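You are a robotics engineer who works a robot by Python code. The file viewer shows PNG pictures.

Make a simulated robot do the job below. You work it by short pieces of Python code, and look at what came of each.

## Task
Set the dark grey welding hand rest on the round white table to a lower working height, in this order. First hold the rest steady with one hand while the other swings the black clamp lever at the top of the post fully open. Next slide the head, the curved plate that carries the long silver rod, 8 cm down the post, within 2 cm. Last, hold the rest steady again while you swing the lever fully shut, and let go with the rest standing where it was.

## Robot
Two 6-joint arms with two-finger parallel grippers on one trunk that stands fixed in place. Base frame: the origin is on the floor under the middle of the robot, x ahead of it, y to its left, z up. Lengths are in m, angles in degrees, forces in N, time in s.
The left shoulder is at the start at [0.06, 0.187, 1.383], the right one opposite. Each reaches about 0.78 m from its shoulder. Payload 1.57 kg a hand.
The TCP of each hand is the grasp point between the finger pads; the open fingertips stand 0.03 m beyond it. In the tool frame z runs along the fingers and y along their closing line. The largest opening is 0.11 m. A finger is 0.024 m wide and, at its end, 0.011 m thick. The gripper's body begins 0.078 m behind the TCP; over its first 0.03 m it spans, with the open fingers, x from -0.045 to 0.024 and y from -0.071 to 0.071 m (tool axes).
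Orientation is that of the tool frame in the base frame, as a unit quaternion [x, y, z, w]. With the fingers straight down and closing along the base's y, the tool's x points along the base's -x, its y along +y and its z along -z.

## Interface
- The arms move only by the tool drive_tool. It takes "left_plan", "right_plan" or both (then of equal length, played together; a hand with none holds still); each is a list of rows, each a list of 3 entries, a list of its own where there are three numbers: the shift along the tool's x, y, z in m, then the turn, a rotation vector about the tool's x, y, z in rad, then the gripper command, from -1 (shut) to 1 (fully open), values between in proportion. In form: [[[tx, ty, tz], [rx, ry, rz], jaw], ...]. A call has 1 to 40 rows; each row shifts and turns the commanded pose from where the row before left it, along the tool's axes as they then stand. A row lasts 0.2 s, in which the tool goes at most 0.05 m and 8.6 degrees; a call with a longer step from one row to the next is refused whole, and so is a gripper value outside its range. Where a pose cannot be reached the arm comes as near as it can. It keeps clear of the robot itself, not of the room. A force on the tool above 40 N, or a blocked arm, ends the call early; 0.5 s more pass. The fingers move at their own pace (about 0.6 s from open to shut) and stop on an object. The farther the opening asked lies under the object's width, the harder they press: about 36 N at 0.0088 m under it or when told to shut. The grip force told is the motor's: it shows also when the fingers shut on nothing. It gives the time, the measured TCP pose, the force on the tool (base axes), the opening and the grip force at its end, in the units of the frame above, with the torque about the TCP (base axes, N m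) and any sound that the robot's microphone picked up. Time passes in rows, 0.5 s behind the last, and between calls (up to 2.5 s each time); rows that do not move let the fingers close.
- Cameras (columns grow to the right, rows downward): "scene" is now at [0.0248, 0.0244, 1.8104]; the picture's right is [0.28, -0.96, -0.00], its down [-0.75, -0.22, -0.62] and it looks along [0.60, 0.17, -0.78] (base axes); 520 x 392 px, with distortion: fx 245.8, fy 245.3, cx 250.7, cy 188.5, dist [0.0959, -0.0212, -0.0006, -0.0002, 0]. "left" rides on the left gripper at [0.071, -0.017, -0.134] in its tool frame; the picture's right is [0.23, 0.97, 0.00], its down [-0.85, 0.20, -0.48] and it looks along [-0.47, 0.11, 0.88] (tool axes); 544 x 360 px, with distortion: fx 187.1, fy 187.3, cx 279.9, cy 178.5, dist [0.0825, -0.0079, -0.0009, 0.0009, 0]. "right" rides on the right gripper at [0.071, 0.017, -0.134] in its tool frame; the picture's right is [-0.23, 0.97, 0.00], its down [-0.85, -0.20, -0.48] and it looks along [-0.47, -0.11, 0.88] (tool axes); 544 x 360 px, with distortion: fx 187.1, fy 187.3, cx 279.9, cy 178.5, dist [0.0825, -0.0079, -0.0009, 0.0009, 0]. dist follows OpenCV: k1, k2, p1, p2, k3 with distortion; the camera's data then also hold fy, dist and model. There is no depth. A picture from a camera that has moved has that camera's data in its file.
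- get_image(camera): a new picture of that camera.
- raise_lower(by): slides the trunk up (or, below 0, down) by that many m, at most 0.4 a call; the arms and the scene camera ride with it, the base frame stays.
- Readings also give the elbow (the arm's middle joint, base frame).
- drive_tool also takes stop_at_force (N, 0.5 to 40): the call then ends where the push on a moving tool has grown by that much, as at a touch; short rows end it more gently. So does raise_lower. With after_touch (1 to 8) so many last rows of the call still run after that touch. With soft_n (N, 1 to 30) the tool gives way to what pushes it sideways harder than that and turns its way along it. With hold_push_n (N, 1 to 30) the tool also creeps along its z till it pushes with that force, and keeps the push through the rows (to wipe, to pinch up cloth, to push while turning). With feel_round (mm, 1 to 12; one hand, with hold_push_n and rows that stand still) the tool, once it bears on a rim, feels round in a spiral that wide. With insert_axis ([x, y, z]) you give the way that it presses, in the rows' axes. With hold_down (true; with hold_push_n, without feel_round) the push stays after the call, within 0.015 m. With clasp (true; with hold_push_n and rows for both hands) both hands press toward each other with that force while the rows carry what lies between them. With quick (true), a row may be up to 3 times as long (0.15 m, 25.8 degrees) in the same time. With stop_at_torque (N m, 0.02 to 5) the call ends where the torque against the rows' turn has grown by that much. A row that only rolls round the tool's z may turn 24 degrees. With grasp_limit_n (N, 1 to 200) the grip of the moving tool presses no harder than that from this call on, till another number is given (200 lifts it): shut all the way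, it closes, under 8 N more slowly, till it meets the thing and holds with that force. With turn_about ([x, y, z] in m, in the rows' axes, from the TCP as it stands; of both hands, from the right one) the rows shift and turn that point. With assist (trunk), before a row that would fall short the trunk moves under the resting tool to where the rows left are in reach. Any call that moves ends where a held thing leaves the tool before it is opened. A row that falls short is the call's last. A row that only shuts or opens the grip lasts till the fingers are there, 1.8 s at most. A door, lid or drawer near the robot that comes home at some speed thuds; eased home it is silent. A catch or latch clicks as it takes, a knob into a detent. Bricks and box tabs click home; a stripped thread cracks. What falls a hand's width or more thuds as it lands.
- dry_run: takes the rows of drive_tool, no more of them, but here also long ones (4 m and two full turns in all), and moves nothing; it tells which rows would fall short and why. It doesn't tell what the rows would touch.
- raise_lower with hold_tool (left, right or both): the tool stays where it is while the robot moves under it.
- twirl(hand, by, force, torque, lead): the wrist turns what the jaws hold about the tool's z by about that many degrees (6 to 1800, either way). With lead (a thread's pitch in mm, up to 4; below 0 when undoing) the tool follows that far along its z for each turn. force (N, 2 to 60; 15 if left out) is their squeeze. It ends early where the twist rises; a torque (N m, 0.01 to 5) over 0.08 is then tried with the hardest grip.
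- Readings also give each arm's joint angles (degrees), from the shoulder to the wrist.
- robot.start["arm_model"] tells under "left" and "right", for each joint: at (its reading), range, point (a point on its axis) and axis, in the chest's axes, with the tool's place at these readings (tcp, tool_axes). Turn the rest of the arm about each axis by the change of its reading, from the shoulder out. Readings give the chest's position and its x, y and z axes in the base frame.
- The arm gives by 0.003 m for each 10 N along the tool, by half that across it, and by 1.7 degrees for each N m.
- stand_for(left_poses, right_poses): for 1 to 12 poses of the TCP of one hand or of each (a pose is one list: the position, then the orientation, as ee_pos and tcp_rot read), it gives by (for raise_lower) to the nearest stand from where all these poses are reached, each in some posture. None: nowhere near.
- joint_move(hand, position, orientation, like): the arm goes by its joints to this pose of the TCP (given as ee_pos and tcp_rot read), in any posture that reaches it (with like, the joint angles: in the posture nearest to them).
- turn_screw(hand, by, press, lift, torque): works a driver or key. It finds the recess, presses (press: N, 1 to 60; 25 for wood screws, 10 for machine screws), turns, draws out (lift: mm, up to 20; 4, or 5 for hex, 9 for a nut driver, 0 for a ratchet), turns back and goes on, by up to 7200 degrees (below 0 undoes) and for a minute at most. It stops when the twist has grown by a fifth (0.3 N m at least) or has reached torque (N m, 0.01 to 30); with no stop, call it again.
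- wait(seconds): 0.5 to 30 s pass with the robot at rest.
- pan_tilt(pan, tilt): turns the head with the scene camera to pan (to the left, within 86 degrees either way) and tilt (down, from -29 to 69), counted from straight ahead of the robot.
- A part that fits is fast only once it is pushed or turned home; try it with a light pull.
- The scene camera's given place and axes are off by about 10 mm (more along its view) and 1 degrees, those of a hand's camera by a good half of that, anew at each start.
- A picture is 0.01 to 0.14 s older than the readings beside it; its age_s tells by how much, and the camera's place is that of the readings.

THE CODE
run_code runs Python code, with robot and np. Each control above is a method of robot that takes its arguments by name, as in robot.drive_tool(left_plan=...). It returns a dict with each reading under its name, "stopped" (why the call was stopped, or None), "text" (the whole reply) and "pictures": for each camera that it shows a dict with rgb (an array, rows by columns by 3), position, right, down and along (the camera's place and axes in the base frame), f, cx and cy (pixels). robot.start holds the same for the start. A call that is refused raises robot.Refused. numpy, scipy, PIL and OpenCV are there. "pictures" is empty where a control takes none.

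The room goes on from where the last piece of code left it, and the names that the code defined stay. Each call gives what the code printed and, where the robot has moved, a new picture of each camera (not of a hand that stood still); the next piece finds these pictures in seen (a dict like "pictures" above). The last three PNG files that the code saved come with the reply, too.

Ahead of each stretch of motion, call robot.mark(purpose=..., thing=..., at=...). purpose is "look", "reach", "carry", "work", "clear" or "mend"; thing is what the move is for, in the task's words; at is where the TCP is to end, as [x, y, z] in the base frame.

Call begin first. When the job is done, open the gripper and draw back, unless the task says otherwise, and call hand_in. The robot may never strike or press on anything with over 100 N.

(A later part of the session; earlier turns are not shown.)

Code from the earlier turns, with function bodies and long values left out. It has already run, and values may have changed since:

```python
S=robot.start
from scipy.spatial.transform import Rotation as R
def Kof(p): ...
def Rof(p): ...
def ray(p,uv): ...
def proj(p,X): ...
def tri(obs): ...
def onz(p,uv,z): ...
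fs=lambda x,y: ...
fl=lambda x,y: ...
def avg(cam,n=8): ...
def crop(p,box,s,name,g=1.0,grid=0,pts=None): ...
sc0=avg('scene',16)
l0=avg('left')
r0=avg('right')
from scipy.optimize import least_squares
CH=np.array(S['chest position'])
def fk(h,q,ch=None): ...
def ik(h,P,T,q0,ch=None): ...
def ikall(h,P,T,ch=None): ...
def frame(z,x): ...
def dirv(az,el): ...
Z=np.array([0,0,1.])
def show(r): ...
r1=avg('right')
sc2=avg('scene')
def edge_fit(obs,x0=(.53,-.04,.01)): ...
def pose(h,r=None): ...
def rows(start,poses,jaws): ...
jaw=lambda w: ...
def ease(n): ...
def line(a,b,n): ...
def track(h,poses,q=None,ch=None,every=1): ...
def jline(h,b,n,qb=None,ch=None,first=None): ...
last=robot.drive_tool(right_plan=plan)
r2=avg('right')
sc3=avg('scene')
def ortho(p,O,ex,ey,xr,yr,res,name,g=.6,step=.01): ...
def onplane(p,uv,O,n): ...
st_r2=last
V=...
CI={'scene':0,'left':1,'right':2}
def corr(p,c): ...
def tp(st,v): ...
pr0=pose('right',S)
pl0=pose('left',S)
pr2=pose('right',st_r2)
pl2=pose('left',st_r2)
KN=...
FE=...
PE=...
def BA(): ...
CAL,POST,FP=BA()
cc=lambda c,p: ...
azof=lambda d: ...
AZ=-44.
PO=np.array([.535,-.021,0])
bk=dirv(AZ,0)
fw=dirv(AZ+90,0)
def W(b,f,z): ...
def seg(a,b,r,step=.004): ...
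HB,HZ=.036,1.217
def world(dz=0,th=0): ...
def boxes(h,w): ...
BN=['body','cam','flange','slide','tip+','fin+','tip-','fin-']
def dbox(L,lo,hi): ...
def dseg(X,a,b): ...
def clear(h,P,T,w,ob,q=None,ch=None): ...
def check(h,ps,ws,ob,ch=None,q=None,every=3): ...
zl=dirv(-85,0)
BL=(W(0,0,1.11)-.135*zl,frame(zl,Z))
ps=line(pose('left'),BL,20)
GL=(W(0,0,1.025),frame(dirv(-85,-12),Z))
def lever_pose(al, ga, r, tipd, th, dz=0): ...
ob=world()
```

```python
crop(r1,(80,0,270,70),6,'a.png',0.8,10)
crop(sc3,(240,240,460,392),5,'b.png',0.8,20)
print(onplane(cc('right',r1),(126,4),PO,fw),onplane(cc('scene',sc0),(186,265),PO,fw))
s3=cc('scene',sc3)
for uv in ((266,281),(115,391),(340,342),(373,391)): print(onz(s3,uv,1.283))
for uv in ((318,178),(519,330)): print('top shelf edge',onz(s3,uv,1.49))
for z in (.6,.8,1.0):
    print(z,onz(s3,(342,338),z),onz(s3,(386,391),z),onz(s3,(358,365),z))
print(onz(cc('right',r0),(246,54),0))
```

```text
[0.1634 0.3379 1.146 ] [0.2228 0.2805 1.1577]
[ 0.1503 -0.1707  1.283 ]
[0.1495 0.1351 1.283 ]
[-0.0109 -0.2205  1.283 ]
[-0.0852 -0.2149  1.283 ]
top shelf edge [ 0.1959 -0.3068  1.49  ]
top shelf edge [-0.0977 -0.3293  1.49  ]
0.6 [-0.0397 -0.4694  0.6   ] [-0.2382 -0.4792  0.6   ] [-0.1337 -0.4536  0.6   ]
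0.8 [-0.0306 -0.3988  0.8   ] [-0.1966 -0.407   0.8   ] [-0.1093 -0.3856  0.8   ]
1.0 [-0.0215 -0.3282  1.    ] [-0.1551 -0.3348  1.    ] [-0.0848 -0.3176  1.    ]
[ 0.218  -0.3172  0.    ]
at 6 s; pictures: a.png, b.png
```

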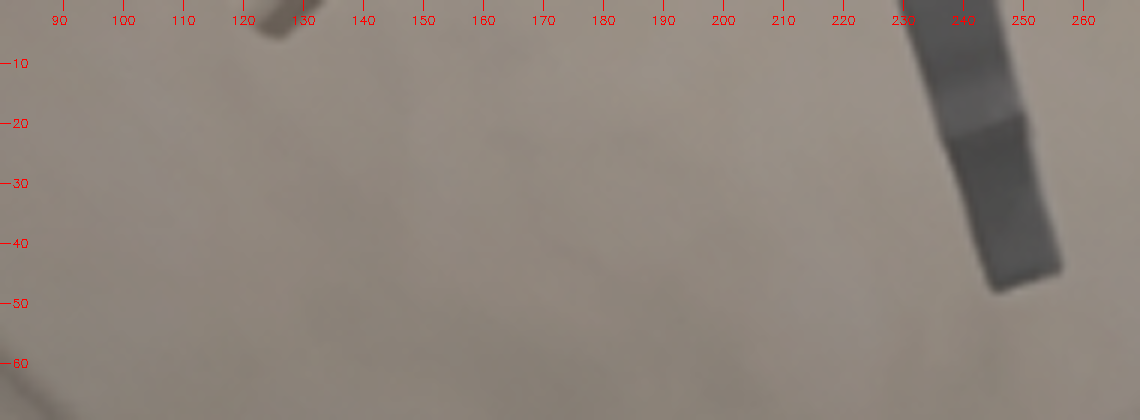

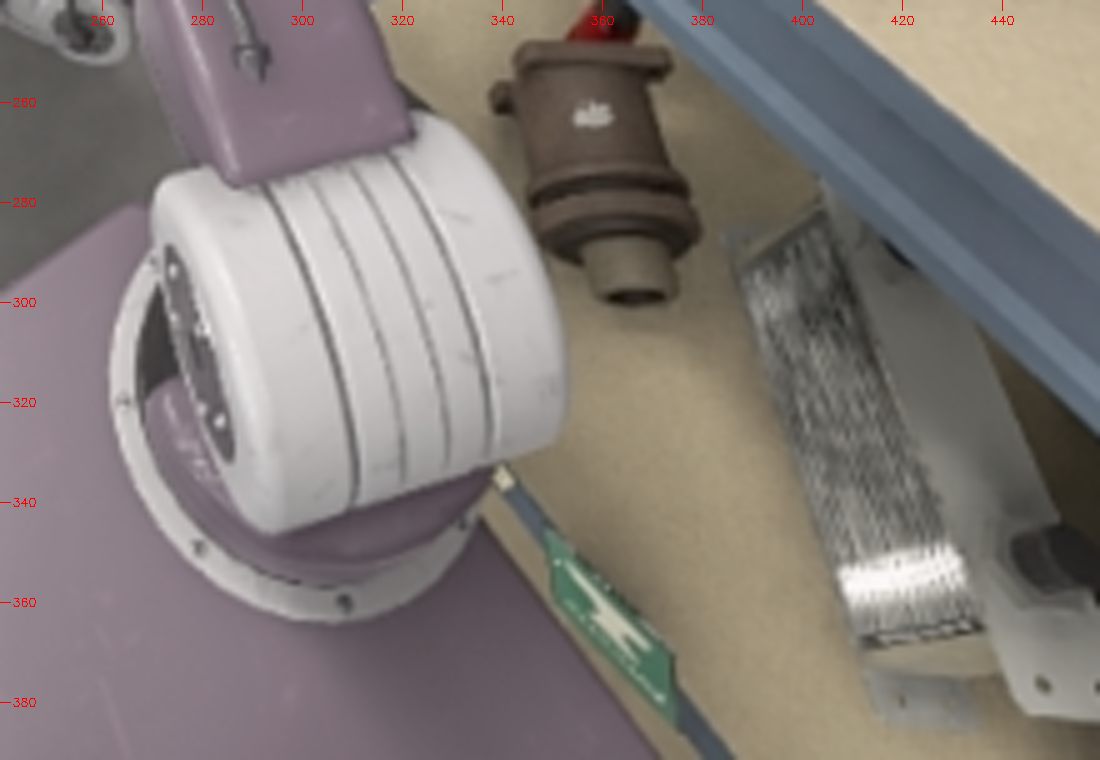

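```python
def hdir(th): t=np.radians(th);return -np.cos(t)*Z+np.sin(t)*fw
def handle(th=0,dz=0):
    C=W(HB,0,HZ+dz);h=hdir(th);t=hdir(th+90)
    return np.vstack([seg(C+a*bk+b*t,C+a*bk+b*t+.069*h,0) for a in (-.004,.004) for b in (-.007,0,.007)])
def fork(th,ga=35,r=.055,tipd=.02,dz=0,el=0,side=0):
    z=dirv(AZ+90+ga,el);h=hdir(th);T=frame(z,-h)
    return W(HB,0,HZ+dz)+r*h-z*tipd+T[:,1]*side,T
ch2=CH-.13*Z
ob=world();ob['handle']=handle()
qa,_=ik('right',*pose('right'),last['right_joint angles'],ch2);print(qa)
BR=fork(0,tipd=.055,side=.005)
psR=jline('right',BR,20,ch=ch2);_=check('right',psR,.03,ob,ch2,qa)
GL=(W(0,0,1.022),frame(dirv(-78,-12),Z))
print(ikall('left',*GL,ch2),clear('left',*GL,.02,world(-.09)))
BL=(GL[0]-.075*GL[1][:,2],GL[1])
ql,_=ik('left',*pose('left'),last['left_joint angles'],ch2);print(ql)
psL=line(pose('left'),BL,20);_=check('left',psL,.07,ob,ch2,ql)
print('swing');_=check('right',[fork(t) for t in range(0,181,10)],.016,world(),ch2,np.array([15,55,0,60,80,90,0.]),2)
_=check('right',[fork(t) for t in range(0,-181,-10)],.016,world(),ch2,np.array([15,55,0,60,80,90,0.]),3)
```

```text
[ 17.9479  54.7427   0.     132.4215 126.6549  94.5739  -5.9106]
0 [ 0.5045 -0.1239  1.1413] [ 18  55   0 130 125  95  -4] 0.0 elb [ 0.301 -0.265  1.389] wr [ 0.309 -0.268  1.136]
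3 [ 0.5206 -0.1169  1.1517] [ 18  57   0 122 120  95   2] 0.0 elb [ 0.305 -0.267  1.38 ] wr [ 0.341 -0.279  1.129]
6 [ 0.5358 -0.1086  1.1629] [ 18  60   0 110 113  95  10] 0.0 elb [ 0.31  -0.269  1.367] wr [ 0.382 -0.293  1.125]
9 [ 0.5463 -0.1016  1.1705] [ 18  63   0  98 105  96  20] 0.0 elb [ 0.316 -0.272  1.353] wr [ 0.425 -0.307  1.127]
12 [ 0.5519 -0.0977  1.1722] [18 66  0 85 97 96 29] 0.0 elb [ 0.32  -0.274  1.339] wr [ 0.464 -0.321  1.135]
15 [ 0.5549 -0.0977  1.1687] [18 69  0 73 90 96 38] 0.0 elb [ 0.324 -0.275  1.326] wr [ 0.495 -0.332  1.147]
18 [ 0.5568 -0.1002  1.1635] [19 71  0 65 85 97 44] 0.0 elb [ 0.326 -0.276  1.316] wr [ 0.515 -0.34   1.159]
19 [ 0.5572 -0.1011  1.162 ] [19 71  0 63 83 97 45] 0.0 elb [ 0.326 -0.277  1.313] wr [ 0.519 -0.341  1.162]
{'post': (0.0291, 'tip-', 12), 'socket': (0.1511, 'tip-', 0), 'rod': (0.1309, 'tip-', 12), 'head': (0.0202, 'tip-', 12), 'hub': (0.0268, 'tip-', 11), 'rack': (0.0155, 'upper', 19), 'handle': (0.0131, 'tip-', 12)}
[[3, 77, 0, 76, 93, 75, 27]] {'post': (np.float64(0.0010000000000000009), 'fin+'), 'socket': (np.float64(0.01741412803301139), 'tip+'), 'rod': (np.float64(0.04390963078998265), 'cam'), 'head': (np.float64(0.027728254918755503), 'fin+'), 'hub': (np.float64(0.08516897422548068), 'tip-'), 'rack': (np.float64(0.394879585536788), 'tip+')}
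[ 20.0475  22.4051   0.     116.5763   0.1005  41.1679 -20.1232]
0 [0.3732 0.293  1.0926] [ 20  24   0 114   2  44 -19] 0.0 elb [0.199 0.237 1.5  ] wr [0.38  0.302 1.335]
3 [0.3918 0.2622 1.0856] [ 19  33   0 103  10  56 -12] 0.0 elb [0.232 0.246 1.476] wr [0.422 0.31  1.322]
6 [0.4165 0.2213 1.0763] [18 43  0 89 21 68 -3] 0.0 elb [0.269 0.257 1.438] wr [0.465 0.323 1.292]
9 [0.4443 0.1754 1.0659] [19 54  0 79 35 77  8] 0.0 elb [0.298 0.268 1.393] wr [0.492 0.334 1.244]
12 [0.4721 0.1295 1.0555] [18 63  0 75 50 81 18] 0.0 elb [0.316 0.272 1.352] wr [0.499 0.332 1.187]
15 [0.4968 0.0887 1.0462] [17 69  0 77 66 80 24] 0.0 elb [0.327 0.267 1.323] wr [0.489 0.315 1.134]
18 [0.5154 0.0579 1.0392] [14 73  0 80 80 80 26] 0.0 elb [0.334 0.256 1.305] wr [0.474 0.29  1.096]
19 [0.5197 0.0508 1.0376] [13 74  0 81 84 80 26] 0.0 elb [0.336 0.252 1.301] wr [0.47  0.283 1.088]
{'post': (0.0453, 'tip-', 19), 'socket': (0.0553, 'tip-', 19), 'rod': (0.0412, 'cam', 0), 'head': (0.1073, 'cam', 19), 'hub': (0.176, 'tip-', 17), 'rack': (0.4148, 'tip+', 19), 'handle': (0.1235, 'tip-', 19)}
swing
0 [ 0.5578 -0.0658  1.162 ] [14 69  0 67 86 94 43] 0.0 elb [ 0.33  -0.257  1.323] wr [ 0.52  -0.306  1.162]
2 [ 0.5708 -0.0522  1.1653] [13 71  0 63 88 93 34] 0.0 elb [ 0.334 -0.248  1.316] wr [ 0.533 -0.292  1.165]
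4 [ 0.5823 -0.0403  1.1749] [11 71  0 59 89 91 24] 0.0 elb [ 0.336 -0.24   1.313] wr [ 0.544 -0.28   1.175]
6 [ 0.5909 -0.0315  1.1895] [10 71  0 57 90 91  8] 0.0 elb [ 0.336 -0.235  1.316] wr [ 0.553 -0.272  1.19 ]
8 [ 0.5954 -0.0268  1.2074] [  9  69   0  56  90  90 -18] 0.0 elb [ 0.335 -0.231  1.324] wr [ 0.557 -0.267  1.208]
10 [ 0.5954 -0.0268  1.2266] [  9  67   0  57  90  90 -50] 0.0 elb [ 0.331 -0.231  1.336] wr [ 0.557 -0.267  1.227]
12 [ 0.5909 -0.0315  1.2445] [ 10  63   0  59  90  91 -78] 0.0 elb [ 0.326 -0.233  1.351] wr [ 0.553 -0.271  1.245]
14 [ 0.5823 -0.0403  1.2591] [ 11  60   0  63  89  92 -97] 0.0 elb [ 0.319 -0.237  1.367] wr [ 0.544 -0.28   1.259]
16 [ 0.5708 -0.0522  1.2687] [  13   57    0   67   88   93 -112] 0.0 elb [ 0.311 -0.243  1.381] wr [ 0.533 -0.292  1.269]
18 [ 0.5578 -0.0658  1.272 ] [  14   55    0   71   87   94 -126] 0.0 elb [ 0.303 -0.25   1.392] wr [ 0.52  -0.306  1.272]
{'post': (0.0059, 'tip-', 0), 'socket': (0.1434, 'body', 4), 'rod': (0.1091, 'tip+', 16), 'head': (0.0014, 'tip+', 16), 'hub': (0.011, 'fin+', 9), 'rack': (0.0288, 'upper', 0)}
0 [ 0.5578 -0.0658  1.162 ] [14 69  0 67 86 94 43] 0.0 elb [ 0.33  -0.257  1.323] wr [ 0.52  -0.306  1.162]
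3 [ 0.5387 -0.0855  1.1694] [17 66  0 74 84 95 58] 0.0 elb [ 0.321 -0.269  1.339] wr [ 0.501 -0.326  1.169]
6 [ 0.5247 -0.1     1.1895] [20 61  0 79 82 97 84] 0.0 elb [ 0.311 -0.277  1.361] wr [ 0.487 -0.34   1.19 ]
9 [ 0.5196 -0.1053  1.217 ] [ 21  57   0  81  81  98 131] 0.0 elb [ 0.301 -0.278  1.381] wr [ 0.482 -0.345  1.217]
12 [ 0.5247 -0.1     1.2445] [ 20  52   0  88  85  96 172] 0.094 elb [ 0.29  -0.271  1.403] wr [ 0.468 -0.335  1.233]
15 [ 0.5387 -0.0855  1.2646] [ 17  48   0 107  97  94 172] 0.438 elb [ 0.282 -0.256  1.421] wr [ 0.416 -0.298  1.21 ]
18 [ 0.5578 -0.0658  1.272 ] [ 12  47   0 116 108  94 172] 0.681 elb [ 0.286 -0.237  1.424] wr [ 0.39  -0.26   1.193]
{'post': (0.0059, 'tip-', 0), 'socket': (0.1576, 'tip-', 0), 'rod': (0.1096, 'tip+', 18), 'head': (0.0026, 'tip-', 1), 'hub': (0.0298, 'tip+', 14), 'rack': (0.0085, 'upper', 9)}
at 6 s; pictures: none, as the robot has not moved
```

```python
def show(r):
    print('stopped',r['stopped'],'clock',r['clock'])
    for h in ('left','right'):
        print(h,*[f"{k}={r.get(h+'_'+k)}" for k in ('ee_pos','tcp_rot','ft_force','moment','opening','grip_force','joint angles')])
    print(r.get('chest position'),[l for l in r['text'].split('\n') if not l.startswith(('left_','right_','clock','chest','trunk','head'))])
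robot.mark(purpose='reach',thing='post of the welding hand rest and its clamp lever',at=last['left_ee_pos'])
last=robot.raise_lower(by=-.13,hold_tool='both');show(last)
```

```text
stopped None clock 8.6
left ee_pos=[0.3679, 0.2987, 1.0959] tcp_rot=[0.0, 1.0, -0.001, -0.001] ft_force=[-1.0, 0.1, 0.5] moment=[-0.04, 0.0, 0.0] opening=0.1098 grip_force=0.1 joint angles=[20.1, 22.1, 0.0, 117.2, 0.1, 40.8, -20.1]
right ee_pos=[0.4998, -0.1262, 1.1401] tcp_rot=[0.672, 0.214, 0.676, -0.213] ft_force=[0.6, 0.1, -0.5] moment=[-0.02, -0.02, 0.02] opening=0.0401 grip_force=0.1 joint angles=[18.3, 55.0, 0.0, 132.7, 126.2, 94.9, -6.4]
[0.0021, 0.0003, 1.2556] ['stops so far: 1']
at 9 s; pictures: scene, right
```

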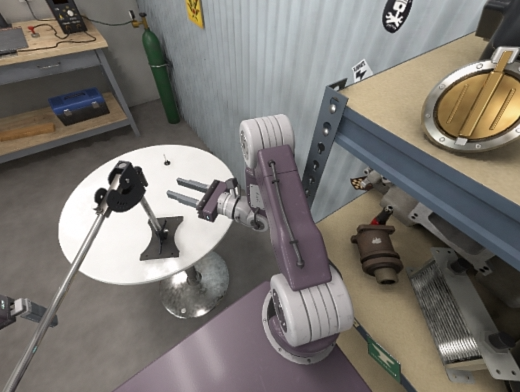

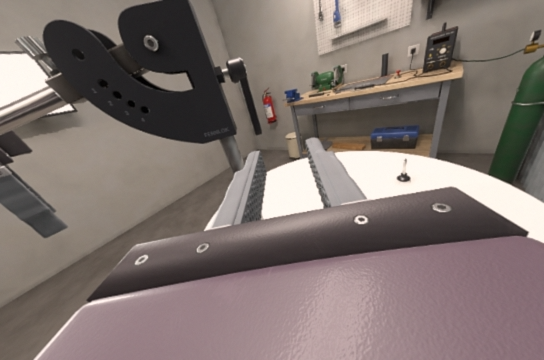

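```python
sc4=avg('scene')
psR=jline('right',BR,20);psL=line(pose('left'),BL,20)
pl=rows(pose('left'),psL,jaw(.06));pr=rows(pose('right'),psR,jaw(.03))
print(max(np.degrees(np.linalg.norm(r[1])) for r in pl+pr))
print(robot.dry_run(left_plan=pl,right_plan=pr)['text'])
robot.mark(purpose='reach',thing='post of the welding hand rest (left hand) and black clamp lever (right hand)',at=BL[0].tolist())
last=robot.drive_tool(left_plan=pl,right_plan=pr);show(last);st3=last
r3=avg('right');l3=avg('left');sc5=avg('scene')
crop(r3,(150,10,350,200),5.5,'a.png',0.6,10)
crop(l3,(170,0,400,230),4.5,'b.png',0.8,10)
```

```text
7.567603308691222
every row is in reach
stopped None clock 13.7
left ee_pos=[0.52, 0.0512, 1.0377] tcp_rot=[0.603, -0.49, 0.49, 0.395] ft_force=[-0.3, 0.5, 0.5] moment=[0.01, 0.01, 0.0] opening=0.0605 grip_force=0.0 joint angles=[13.3, 74.0, 0.0, 80.9, 83.7, 79.8, 25.1]
right ee_pos=[0.5563, -0.1017, 1.1613] tcp_rot=[0.538, 0.458, 0.539, -0.458] ft_force=[0.3, -0.4, -0.4] moment=[-0.01, 0.0, -0.01] opening=0.03 grip_force=0.0 joint angles=[18.7, 70.6, 0.0, 65.2, 83.2, 96.7, 43.7]
[0.0032, -0.0002, 1.2557] ["left joints allow a turn about the tool's z of: [190.0, -140.0]", "right joints allow a turn about the tool's z of: [120.0, -210.0]", 'stops so far: 1']
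at 14 s; pictures: scene, right, left, a.png, b.png
```

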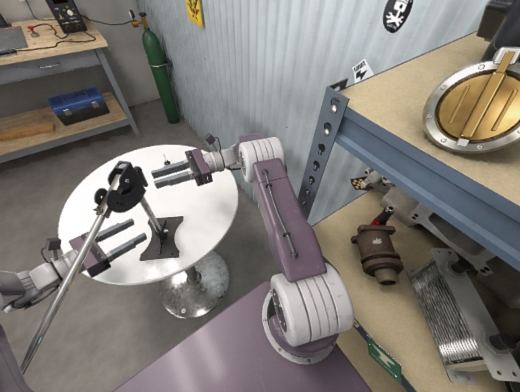

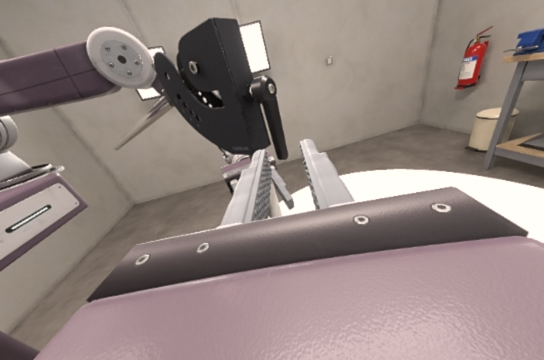

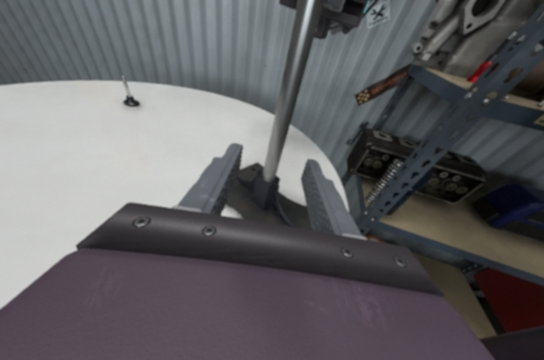

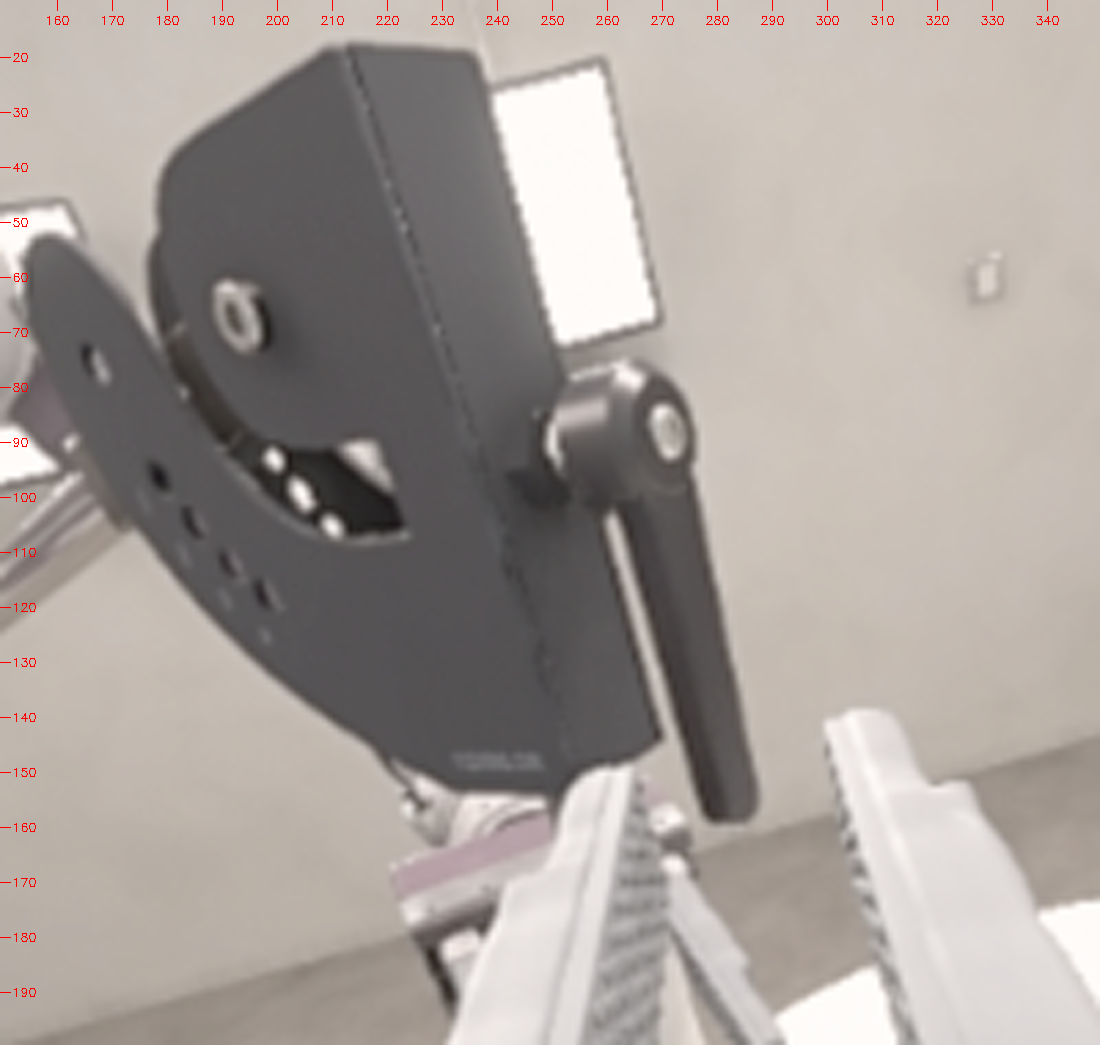

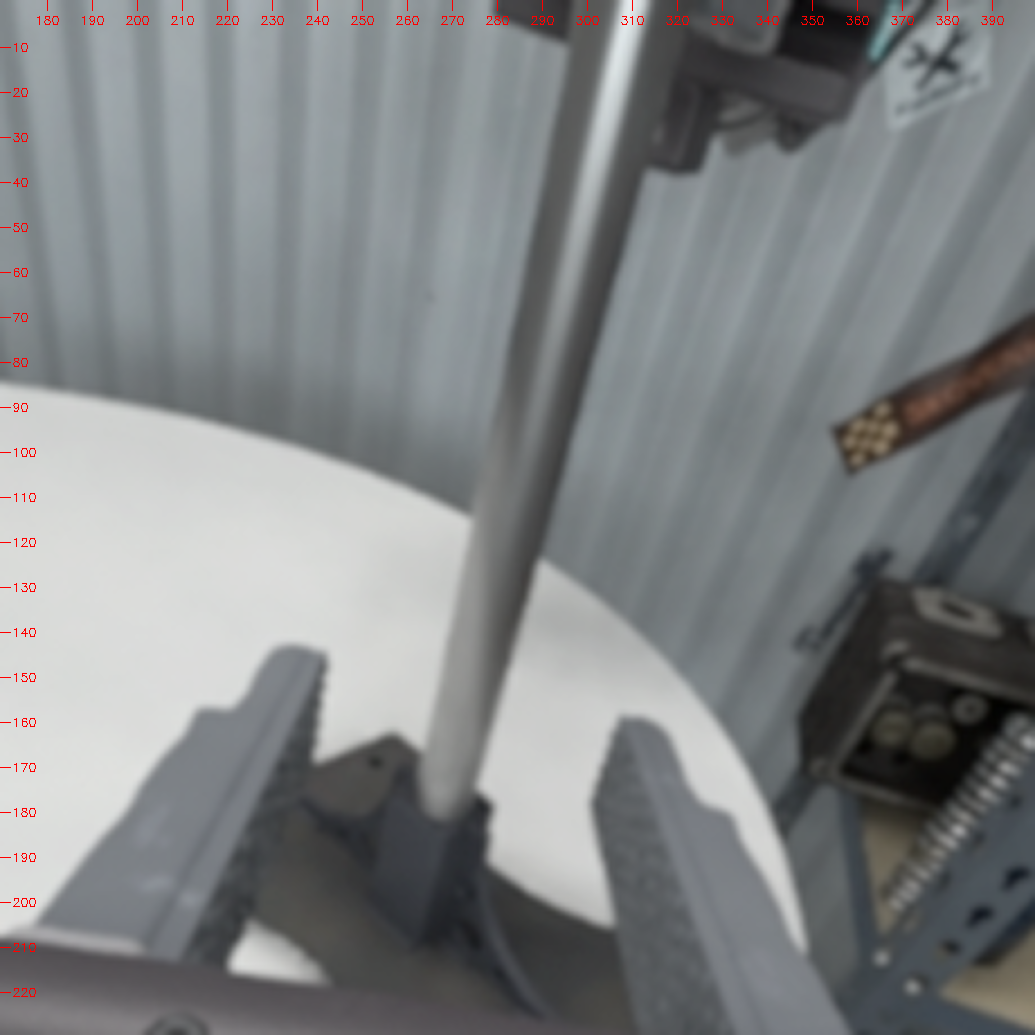

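```python
V.update(r3=('right',r3),l3=('left',l3))
pr3=pose('right',st3);pl3=pose('left',st3)
KN+=[('r3',pr3,[.012,-.015,.03],(265,148.7)),('r3',pr3,[-.012,-.015,.03],(271,171)),('r3',pr3,[.012,.015,.03],(299.5,140.5)),
     ('l3',pl3,[.012,-.03,.03],(242,144.5)),('l3',pl3,[.012,.03,.03],(307,158.5)),('l3',pl3,[-.012,.03,.03],(300.7,178.5))]
FE['bolt']['r3']=(192.3,67);FE['h0']['r3']=(167,75.7);FE['tip']['r3']=(282,158.5);FE['hC']['l3']=(253,168.8);FE['cC']['l3']=(257.3,162.2)
FE['oil']['l3']=(132,103)
FE['h1']={'r2':(101,82.3),'r3':(178.3,96)};FE['h2']={'r2':(115,93.5),'r3':(184.6,104.5)};FE['h3']={'r2':(129,102),'r3':(191,111.5)};FE['h4']={'r2':(143.3,108.7),'r3':(197.8,117.5)}
FE['screw']={'r2':(243.7,66),'r3':(271,88)}
FE['slot_t']={'r2':(186.5,69.3),'r3':(218,89.3)};FE['slot_b']={'r2':(194,87.7),'r3':(224,107)}
FE['rodend']={'r1':(125,5),'r3':(116,149)}
FE['ext']['r3']=(463,86)
PE+=[('l3',(295,15),1),('l3',(274.3,114),1),('l3',(263,166),1),('l3',(313,38),-1),('l3',(289,123),-1),('l3',(275.5,174),-1)]
CAL,POST,FP=BA()
print(azof(FP['slot_t']-FP['h0']),azof(FP['slot_b']-FP['h1']),azof(FP['screw']-np.r_[POST[:2],0]),azof(np.r_[POST[:2],0]-FP['rodend']))
```

```text
kn r0 [ 2.2 -0.4];kn r0 [2.1 0.3];kn r0 [-0.9  0.1];kn r0 [-0.3  1.7];kn r2 [-0.7 -1. ];kn r2 [-0.9  0.2];kn r2 [-3.  -0.2];kn l0 [-0.5  1. ];kn l0 [-1.   1.3];kn l0 [-1.3  0.4];kn l0 [-1.3  1.7];kn sc3 [-1.8  0.2];kn sc3 [-1.1 -0.1];kn r2 [0. 1.];kn r2 [0.5 0.2];kn r3 [ 0.5 -0.8];kn r3 [1.1 0.1];kn r3 [-1.1 -0.2];kn l3 [ 3.4 -2.4];kn l3 [ 1.4 -2.4];kn l3 [ 0.5 -0.8];
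 hA [ 0.4563 -0.0241  0.9202] [[0.0, -0.5], [-0.1, 0.1], [0.0, -0.2], [0.1, 0.0]]
 hB [0.4939 0.046  0.9199] [[0.2, -0.1], [0.0, 0.1], [0.0, -0.1], [0.0, -0.1]]
 hC [ 0.5743 -0.0896  0.92  ] [[0.2, -0.3], [-0.1, -0.3], [0.2, 0.3]]
 cA [ 0.4362 -0.0375  0.919 ] [[0.5, -0.1], [-0.2, -0.6], [0.1, -0.5], [0.1, -0.2]]
 cB [0.494  0.0703 0.9179] [[-0.1, 0.1], [-0.2, 0.1], [-0.1, -0.1], [0.2, -0.0]]
 cC [ 0.5743 -0.1144  0.9184] [[0.3, 0.0], [0.1, 0.0], [-0.0, 0.4], [0.3, 0.3]]
 cD [ 0.6344 -0.0065  0.918 ] [[-0.0, 0.1], [0.0, -0.0]]
 bolt [ 0.5026 -0.0171  1.2471] [[-0.2, -0.3], [0.1, 0.1], [0.2, 0.2], [0.4, 0.3]]
 hub [ 0.5584 -0.047   1.2168] [[0.2, -0.2], [0.1, 0.3], [-0.5, 0.2]]
 tip [ 0.5606 -0.0483  1.1498] [[-0.7, -0.4], [1.1, 0.1], [-0.2, 0.4], [0.6, 0.2]]
 h0 [0.4653 0.0243 1.2488] [[-0.2, 0.1], [-0.1, -0.4], [0.3, -0.1], [0.2, 0.1]]
 oil [ 0.8753 -0.1716  0.9155] [[-0.1, 0.0], [0.2, -0.1], [0.0, 0.0], [0.0, 0.0]]
 ext [2.8183 1.8563 0.5755] [[-0.6, -0.6], [-0.2, 0.2], [0.4, 0.3]]
 h1 [0.4674 0.0214 1.2279] [[-0.1, -0.4], [0.2, 0.6]]
 h2 [0.4707 0.018  1.2184] [[-0.1, -0.4], [0.3, 0.6]]
 h3 [0.4753 0.0134 1.2102] [[-0.2, -0.5], [0.3, 0.7]]
 h4 [0.481  0.008  1.2028] [[-0.2, -0.6], [0.3, 0.9]]
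 screw [ 0.5649 -0.0526  1.2172] [[0.1, 0.3], [-0.1, -0.2]]
 slot_t [ 0.5186 -0.0264  1.225 ] [[-0.3, -0.9], [0.4, 1.0]]
 slot_b [ 0.5181 -0.0264  1.2098] [[-0.2, -0.4], [0.2, 0.4]]
 rodend [0.1661 0.3284 1.1454] [[0.0, 0.0], [-0.0, -0.0]]
 [[-0.0063 -0.0052 -0.0122  0.0087 -0.0119 -0.0164]
 [ 0.0051  0.0005 -0.0014 -0.0053  0.009   0.0033]
 [-0.0037  0.0037  0.0052 -0.0105 -0.0014  0.0035]] post [ 0.5353 -0.0217  0.0088]
-43.52896974363501 -43.296910629748226 -46.29494684734129 -43.47776382256745
at 14 s; pictures: none, as the robot has not moved
```

```python
def local(v):
    c,p=V[v];p=cc(c,p);ks=[k for k in KN if k[0]==v]
    s=least_squares(lambda x:np.concatenate([proj(corr(p,np.r_[x,0,0,0,0]),tp(st,t))[0]-uv for _,st,t,uv in ks]),[0,0]);print(v,s.x)
    return corr(p,np.r_[s.x,0,0,0,0])
l3c=local('l3');r3c=local('r3')
P,T=pl3;n=dirv(-78,0)
for a,b in (((290.3,38),(313,38)),((273,120),(289,123)),((261.8,172),(275.5,174))):
    X=[onplane(l3c,uv,PO,n) for uv in (a,b)];print([T.T@(x-P) for x in X],np.mean(X,0))
P,T=pr3
print(T.T@(FP['tip']-P),T.T@(FP['screw']-P))
ortho(r3c,P+T[:,2]*.054,T[:,1],T[:,0],(-.05,.04),(-.03,.075),.00012,'a.png',.55)
AZ=-43.5;bk=dirv(AZ,0);fw=dirv(AZ+90,0);PO=np.array([.5345,-.0227,0])
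ortho(cc('right',r3),PO+bk*.038,fw,Z,(-.05,.04),(1.135,1.24),.00012,'b.png',.55)
ortho(cc('right',r2),PO,bk,Z,(-.03,.06),(1.135,1.28),.00015,'c.png',.55)
```

```text
l3 [ 0.0017 -0.0018]
r3 [ 0.0001 -0.0003]
[array([ 0.0976, -0.0074,  0.0547]), array([0.1014, 0.0101, 0.0539])] [ 0.5337 -0.0213  1.1238]
[array([ 0.0308, -0.0075,  0.0688]), array([0.0317, 0.0097, 0.0687])] [ 0.5342 -0.0212  1.054 ]
[array([-0.0398, -0.0076,  0.0838]), array([-0.0385,  0.0105,  0.0836])] [ 0.5341 -0.0212  0.982 ]
[-0.0116 -0.0044  0.0534] [0.0558 0.0007 0.0499]
at 14 s; pictures: a.png, b.png, c.png
```

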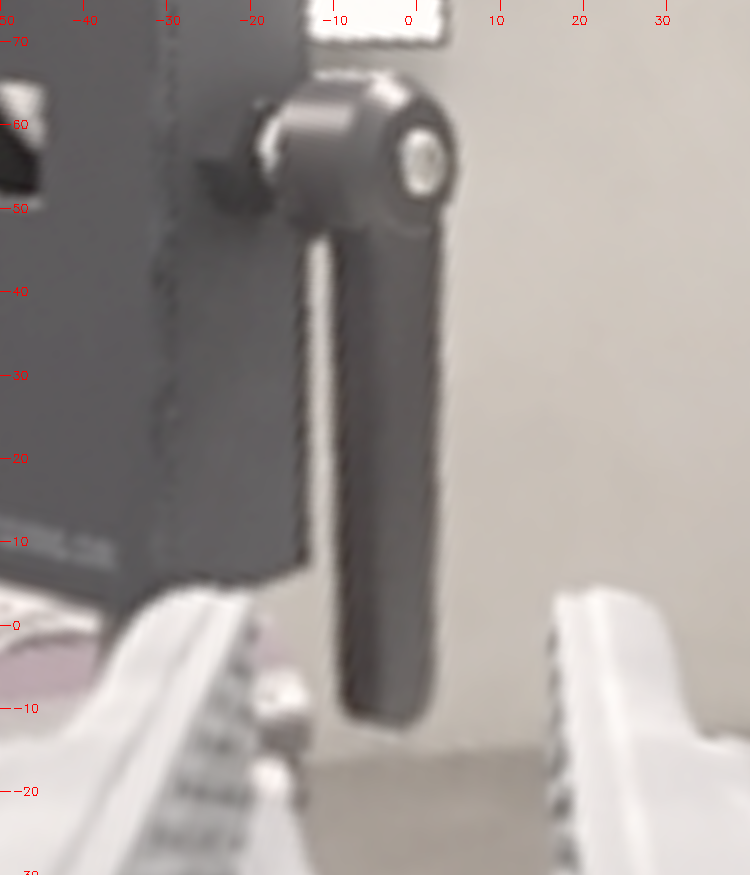

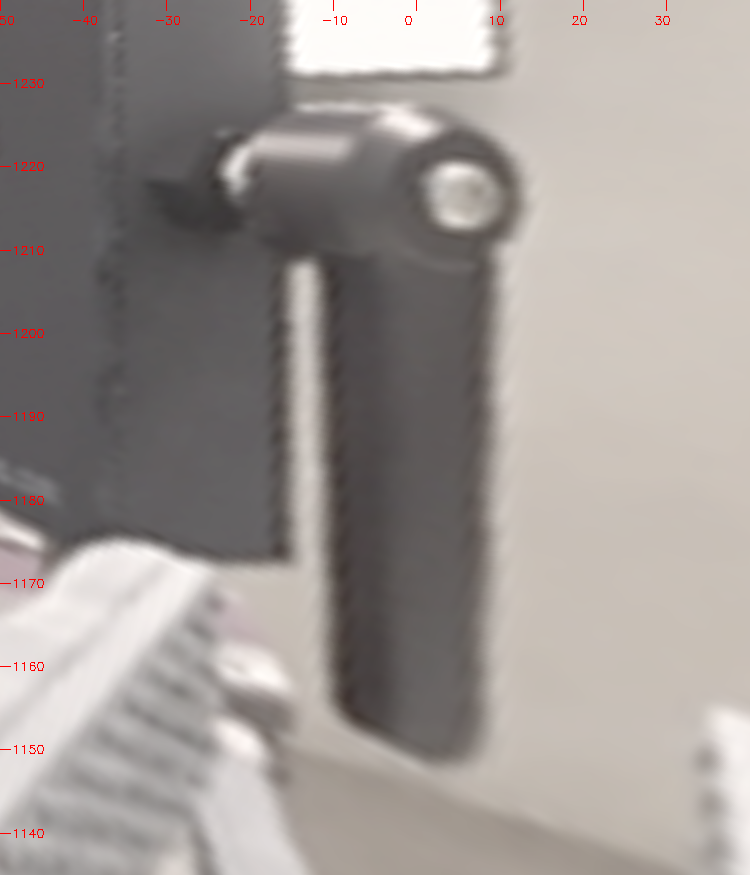

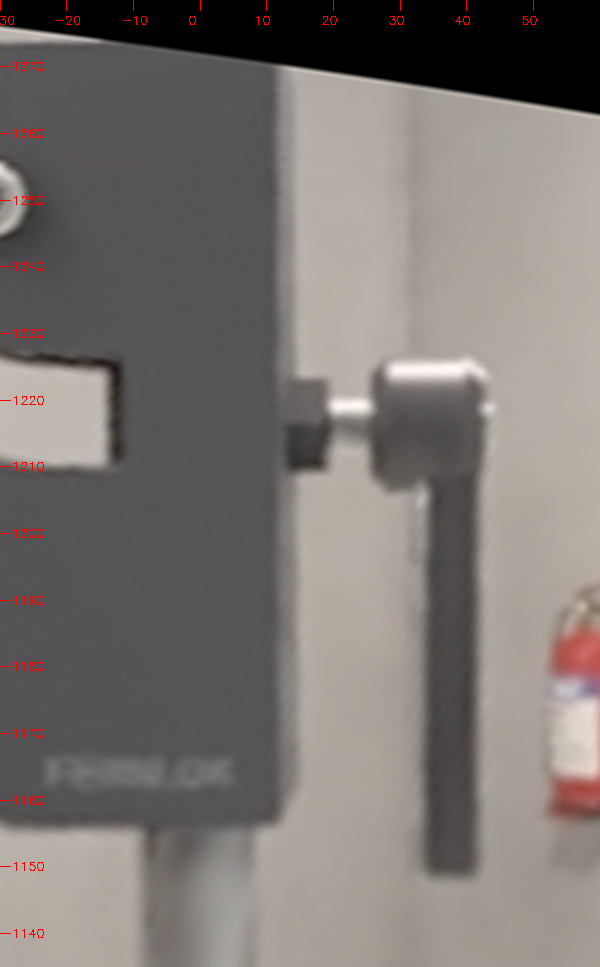

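```python
GL=(np.array([.5343,-.0213,1.022]),GL[1])
ps=line(pose('left'),GL,6)
pl=rows(pose('left'),ps,[jaw(w) for w in (.06,.06,.055,.05,.045,.04)])+[[[0,0,0],[0,0,0],-1]]*3
robot.mark(purpose='reach',thing='post of the welding hand rest',at=GL[0].tolist())
last=robot.drive_tool(left_plan=pl);show(last);st4=last
r4=avg('right');l4=avg('left')
P,T=pose('right')
ortho(cc('right',r4),P+T[:,2]*.054,T[:,1],T[:,0],(-.05,.04),(-.03,.075),.00012,'a.png',.55)
```

```text
stopped None clock 16.1
left ee_pos=[0.5348, -0.0234, 1.0216] tcp_rot=[0.604, -0.49, 0.488, 0.397] ft_force=[-2.6, 0.1, 0.2] moment=[0.0, -0.05, 0.09] opening=0.0178 grip_force=35.7 joint angles=[3.1, 77.2, 0.0, 77.6, 92.8, 75.5, 25.7]
right ee_pos=[0.5562, -0.1019, 1.1614] tcp_rot=[0.537, 0.459, 0.539, -0.459] ft_force=[0.1, -0.9, -0.7] moment=[0.01, 0.0, -0.02] opening=0.03 grip_force=0.1 joint angles=[18.7, 70.6, 0.0, 65.1, 83.2, 96.7, 43.7]
[0.0031, -0.0004, 1.2557] ["left joints allow a turn about the tool's z of: [190.0, -140.0]", 'stops so far: 1']
at 16 s; pictures: scene, left, a.png
```

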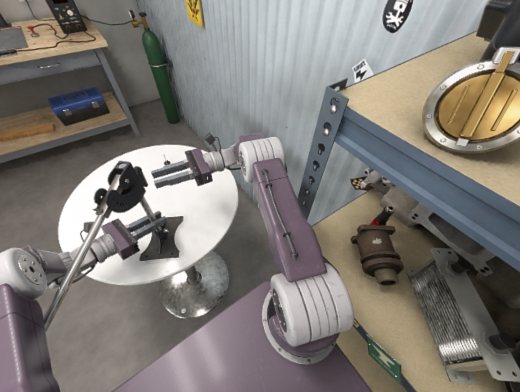

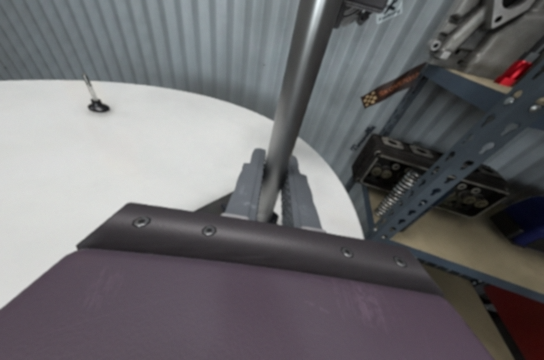

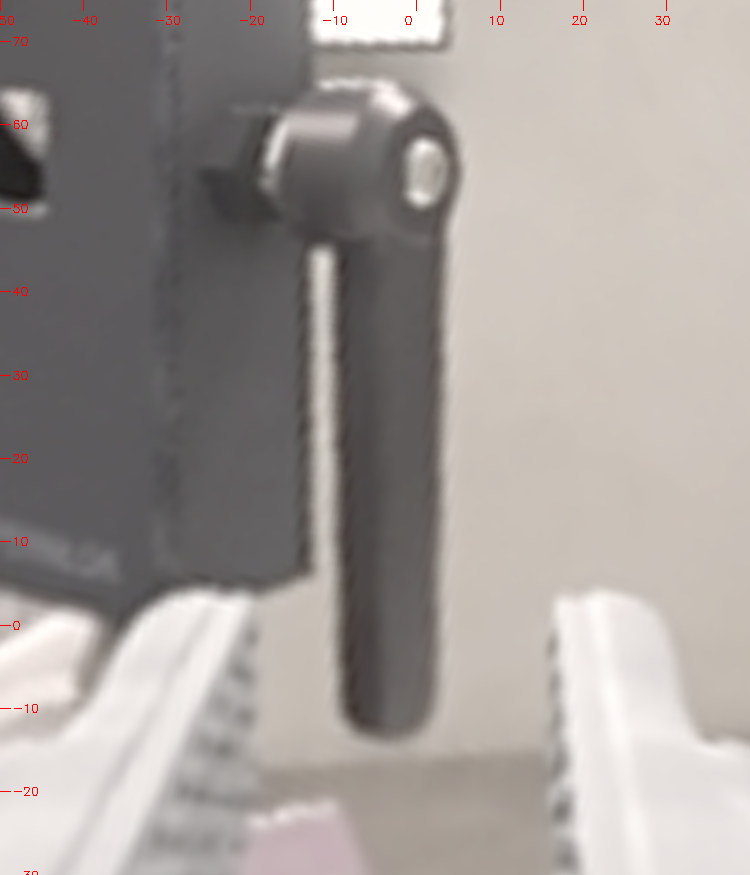

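```python
HB,HZ=.0375,1.2168
G=fork(0,tipd=.019)
ps=line(pose('right'),G,6)
P0=pose('right')[0];y=G[1][:,1];dy=(G[0]-P0)@y
ps=[(p+y*((P0+y*dy*min(1,(i+1)/3)-p)@y),t) for i,(p,t) in enumerate(ps)]
pr=rows(pose('right'),ps,jaw(.019))+[[[0,0,0],[0,0,0],-1]]*2
robot.mark(purpose='reach',thing='black clamp lever',at=G[0].tolist())
last=robot.drive_tool(right_plan=pr,grasp_limit_n=22,stop_at_force=10);show(last);st5=last
print(G[0])
r5=avg('right');crop(r5,(190,10,370,220),5,'a.png',0.6,10)
```

```text
stopped None clock 18.9
left ee_pos=[0.535, -0.0234, 1.0216] tcp_rot=[0.604, -0.489, 0.489, 0.396] ft_force=[0.5, 0.3, 0.1] moment=[0.13, 0.0, 0.03] opening=0.0178 grip_force=36.1 joint angles=[3.1, 77.3, 0.0, 77.5, 92.9, 75.4, 25.8]
right ee_pos=[0.5589, -0.0669, 1.1617] tcp_rot=[0.536, 0.46, 0.536, -0.463] ft_force=[-4.3, 1.0, -0.4] moment=[-0.03, -0.06, -0.06] opening=0.014 grip_force=21.3 joint angles=[14.5, 69.8, 0.0, 67.2, 85.7, 94.1, 42.9]
[0.0013, -0.0013, 1.2547] ["right joints allow a turn about the tool's z of: [120.0, -210.0]", 'stops so far: 1']
[ 0.5589 -0.0673  1.1618]
at 19 s; pictures: scene, right, a.png
```

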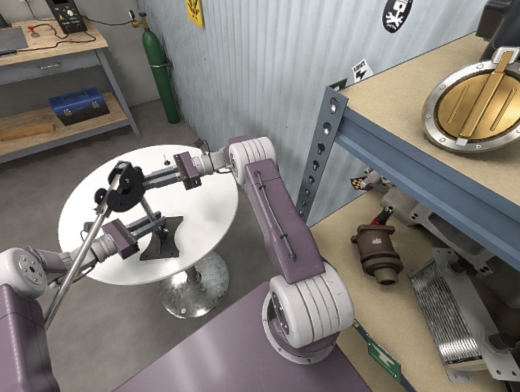

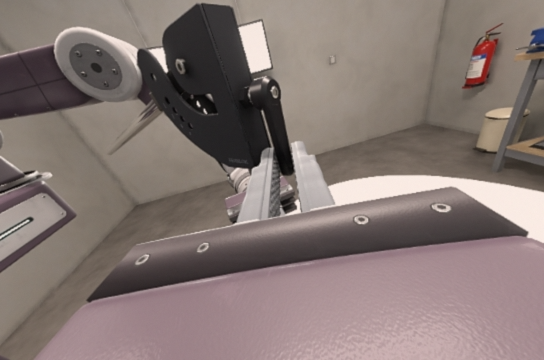

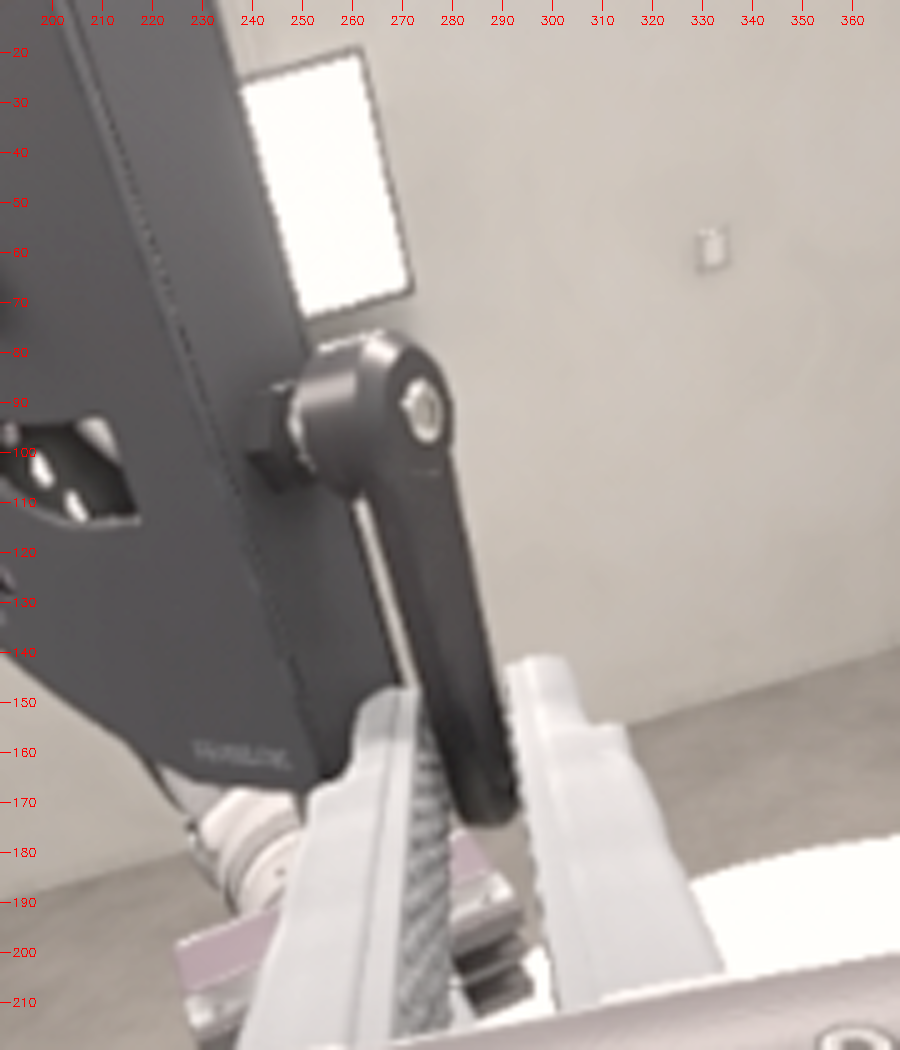

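```python
def rep(th):
    F=np.array(last['right_ft_force']);M=np.array(last['right_moment']);P,T=pose('right')
    c=P+T[:,2]*TIPD-W(HB,0,HZ+DZ)
    print('contact angle',np.degrees(np.arctan2(c@fw,-c[2])).round(1),'r',np.hypot(c@fw,c[2]).round(4),'b',(c@bk).round(4),
      'F tan/rad/ax',np.round([F@hdir(th+90),F@hdir(th),F@bk],1),'torque',((M+np.cross(P-W(HB,0,HZ+DZ),F))@bk).round(2))
TIPD=.019;DZ=0
ps=[fork(t,tipd=TIPD,side=-.0007) for t in np.arange(3,22,3)]
pr=rows(pose('right'),ps,-1)
robot.mark(purpose='work',thing='black clamp lever',at=ps[-1][0].tolist())
last=robot.drive_tool(right_plan=pr,stop_at_force=12);show(last);rep(20)
r6=avg('right');crop(r6,(150,10,370,220),5,'a.png',0.6,10)
```

```text
stopped stopped in row 7 (right hand): the force on the tool changed by as much as was asked; the commanded pose now lies on the row's line, as far along as the tool got clock 20.9
left ee_pos=[0.5391, -0.0199, 1.0226] tcp_rot=[0.609, -0.482, 0.49, 0.395] ft_force=[1.0, 0.5, -3.4] moment=[0.1, -0.26, 0.23] opening=0.0178 grip_force=35.9 joint angles=[3.4, 77.1, 0.0, 77.6, 93.5, 75.3, 26.1]
right ee_pos=[0.5673, -0.0599, 1.1613] tcp_rot=[0.506, 0.5, 0.562, -0.423] ft_force=[-1.4, -3.2, -2.0] moment=[-0.05, 0.42, -0.02] opening=0.0163 grip_force=17.9 joint angles=[13.5, 70.2, 0.0, 65.0, 85.9, 93.1, 36.8]
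[0.0041, -0.0012, 1.255] ["right joints allow a turn about the tool's z of: [130.0, -200.0]", 'stops so far: 1', "stopped in row 7 (right hand): the force on the tool changed by as much as was asked; the commanded pose now lies on the row's line, as far along as the tool got"]
contact angle 11.3 r 0.0568 b 0.001 F tan/rad/ax [-3.8  0.8  1.2] torque -0.5
at 21 s; pictures: scene, right, left, a.png
```

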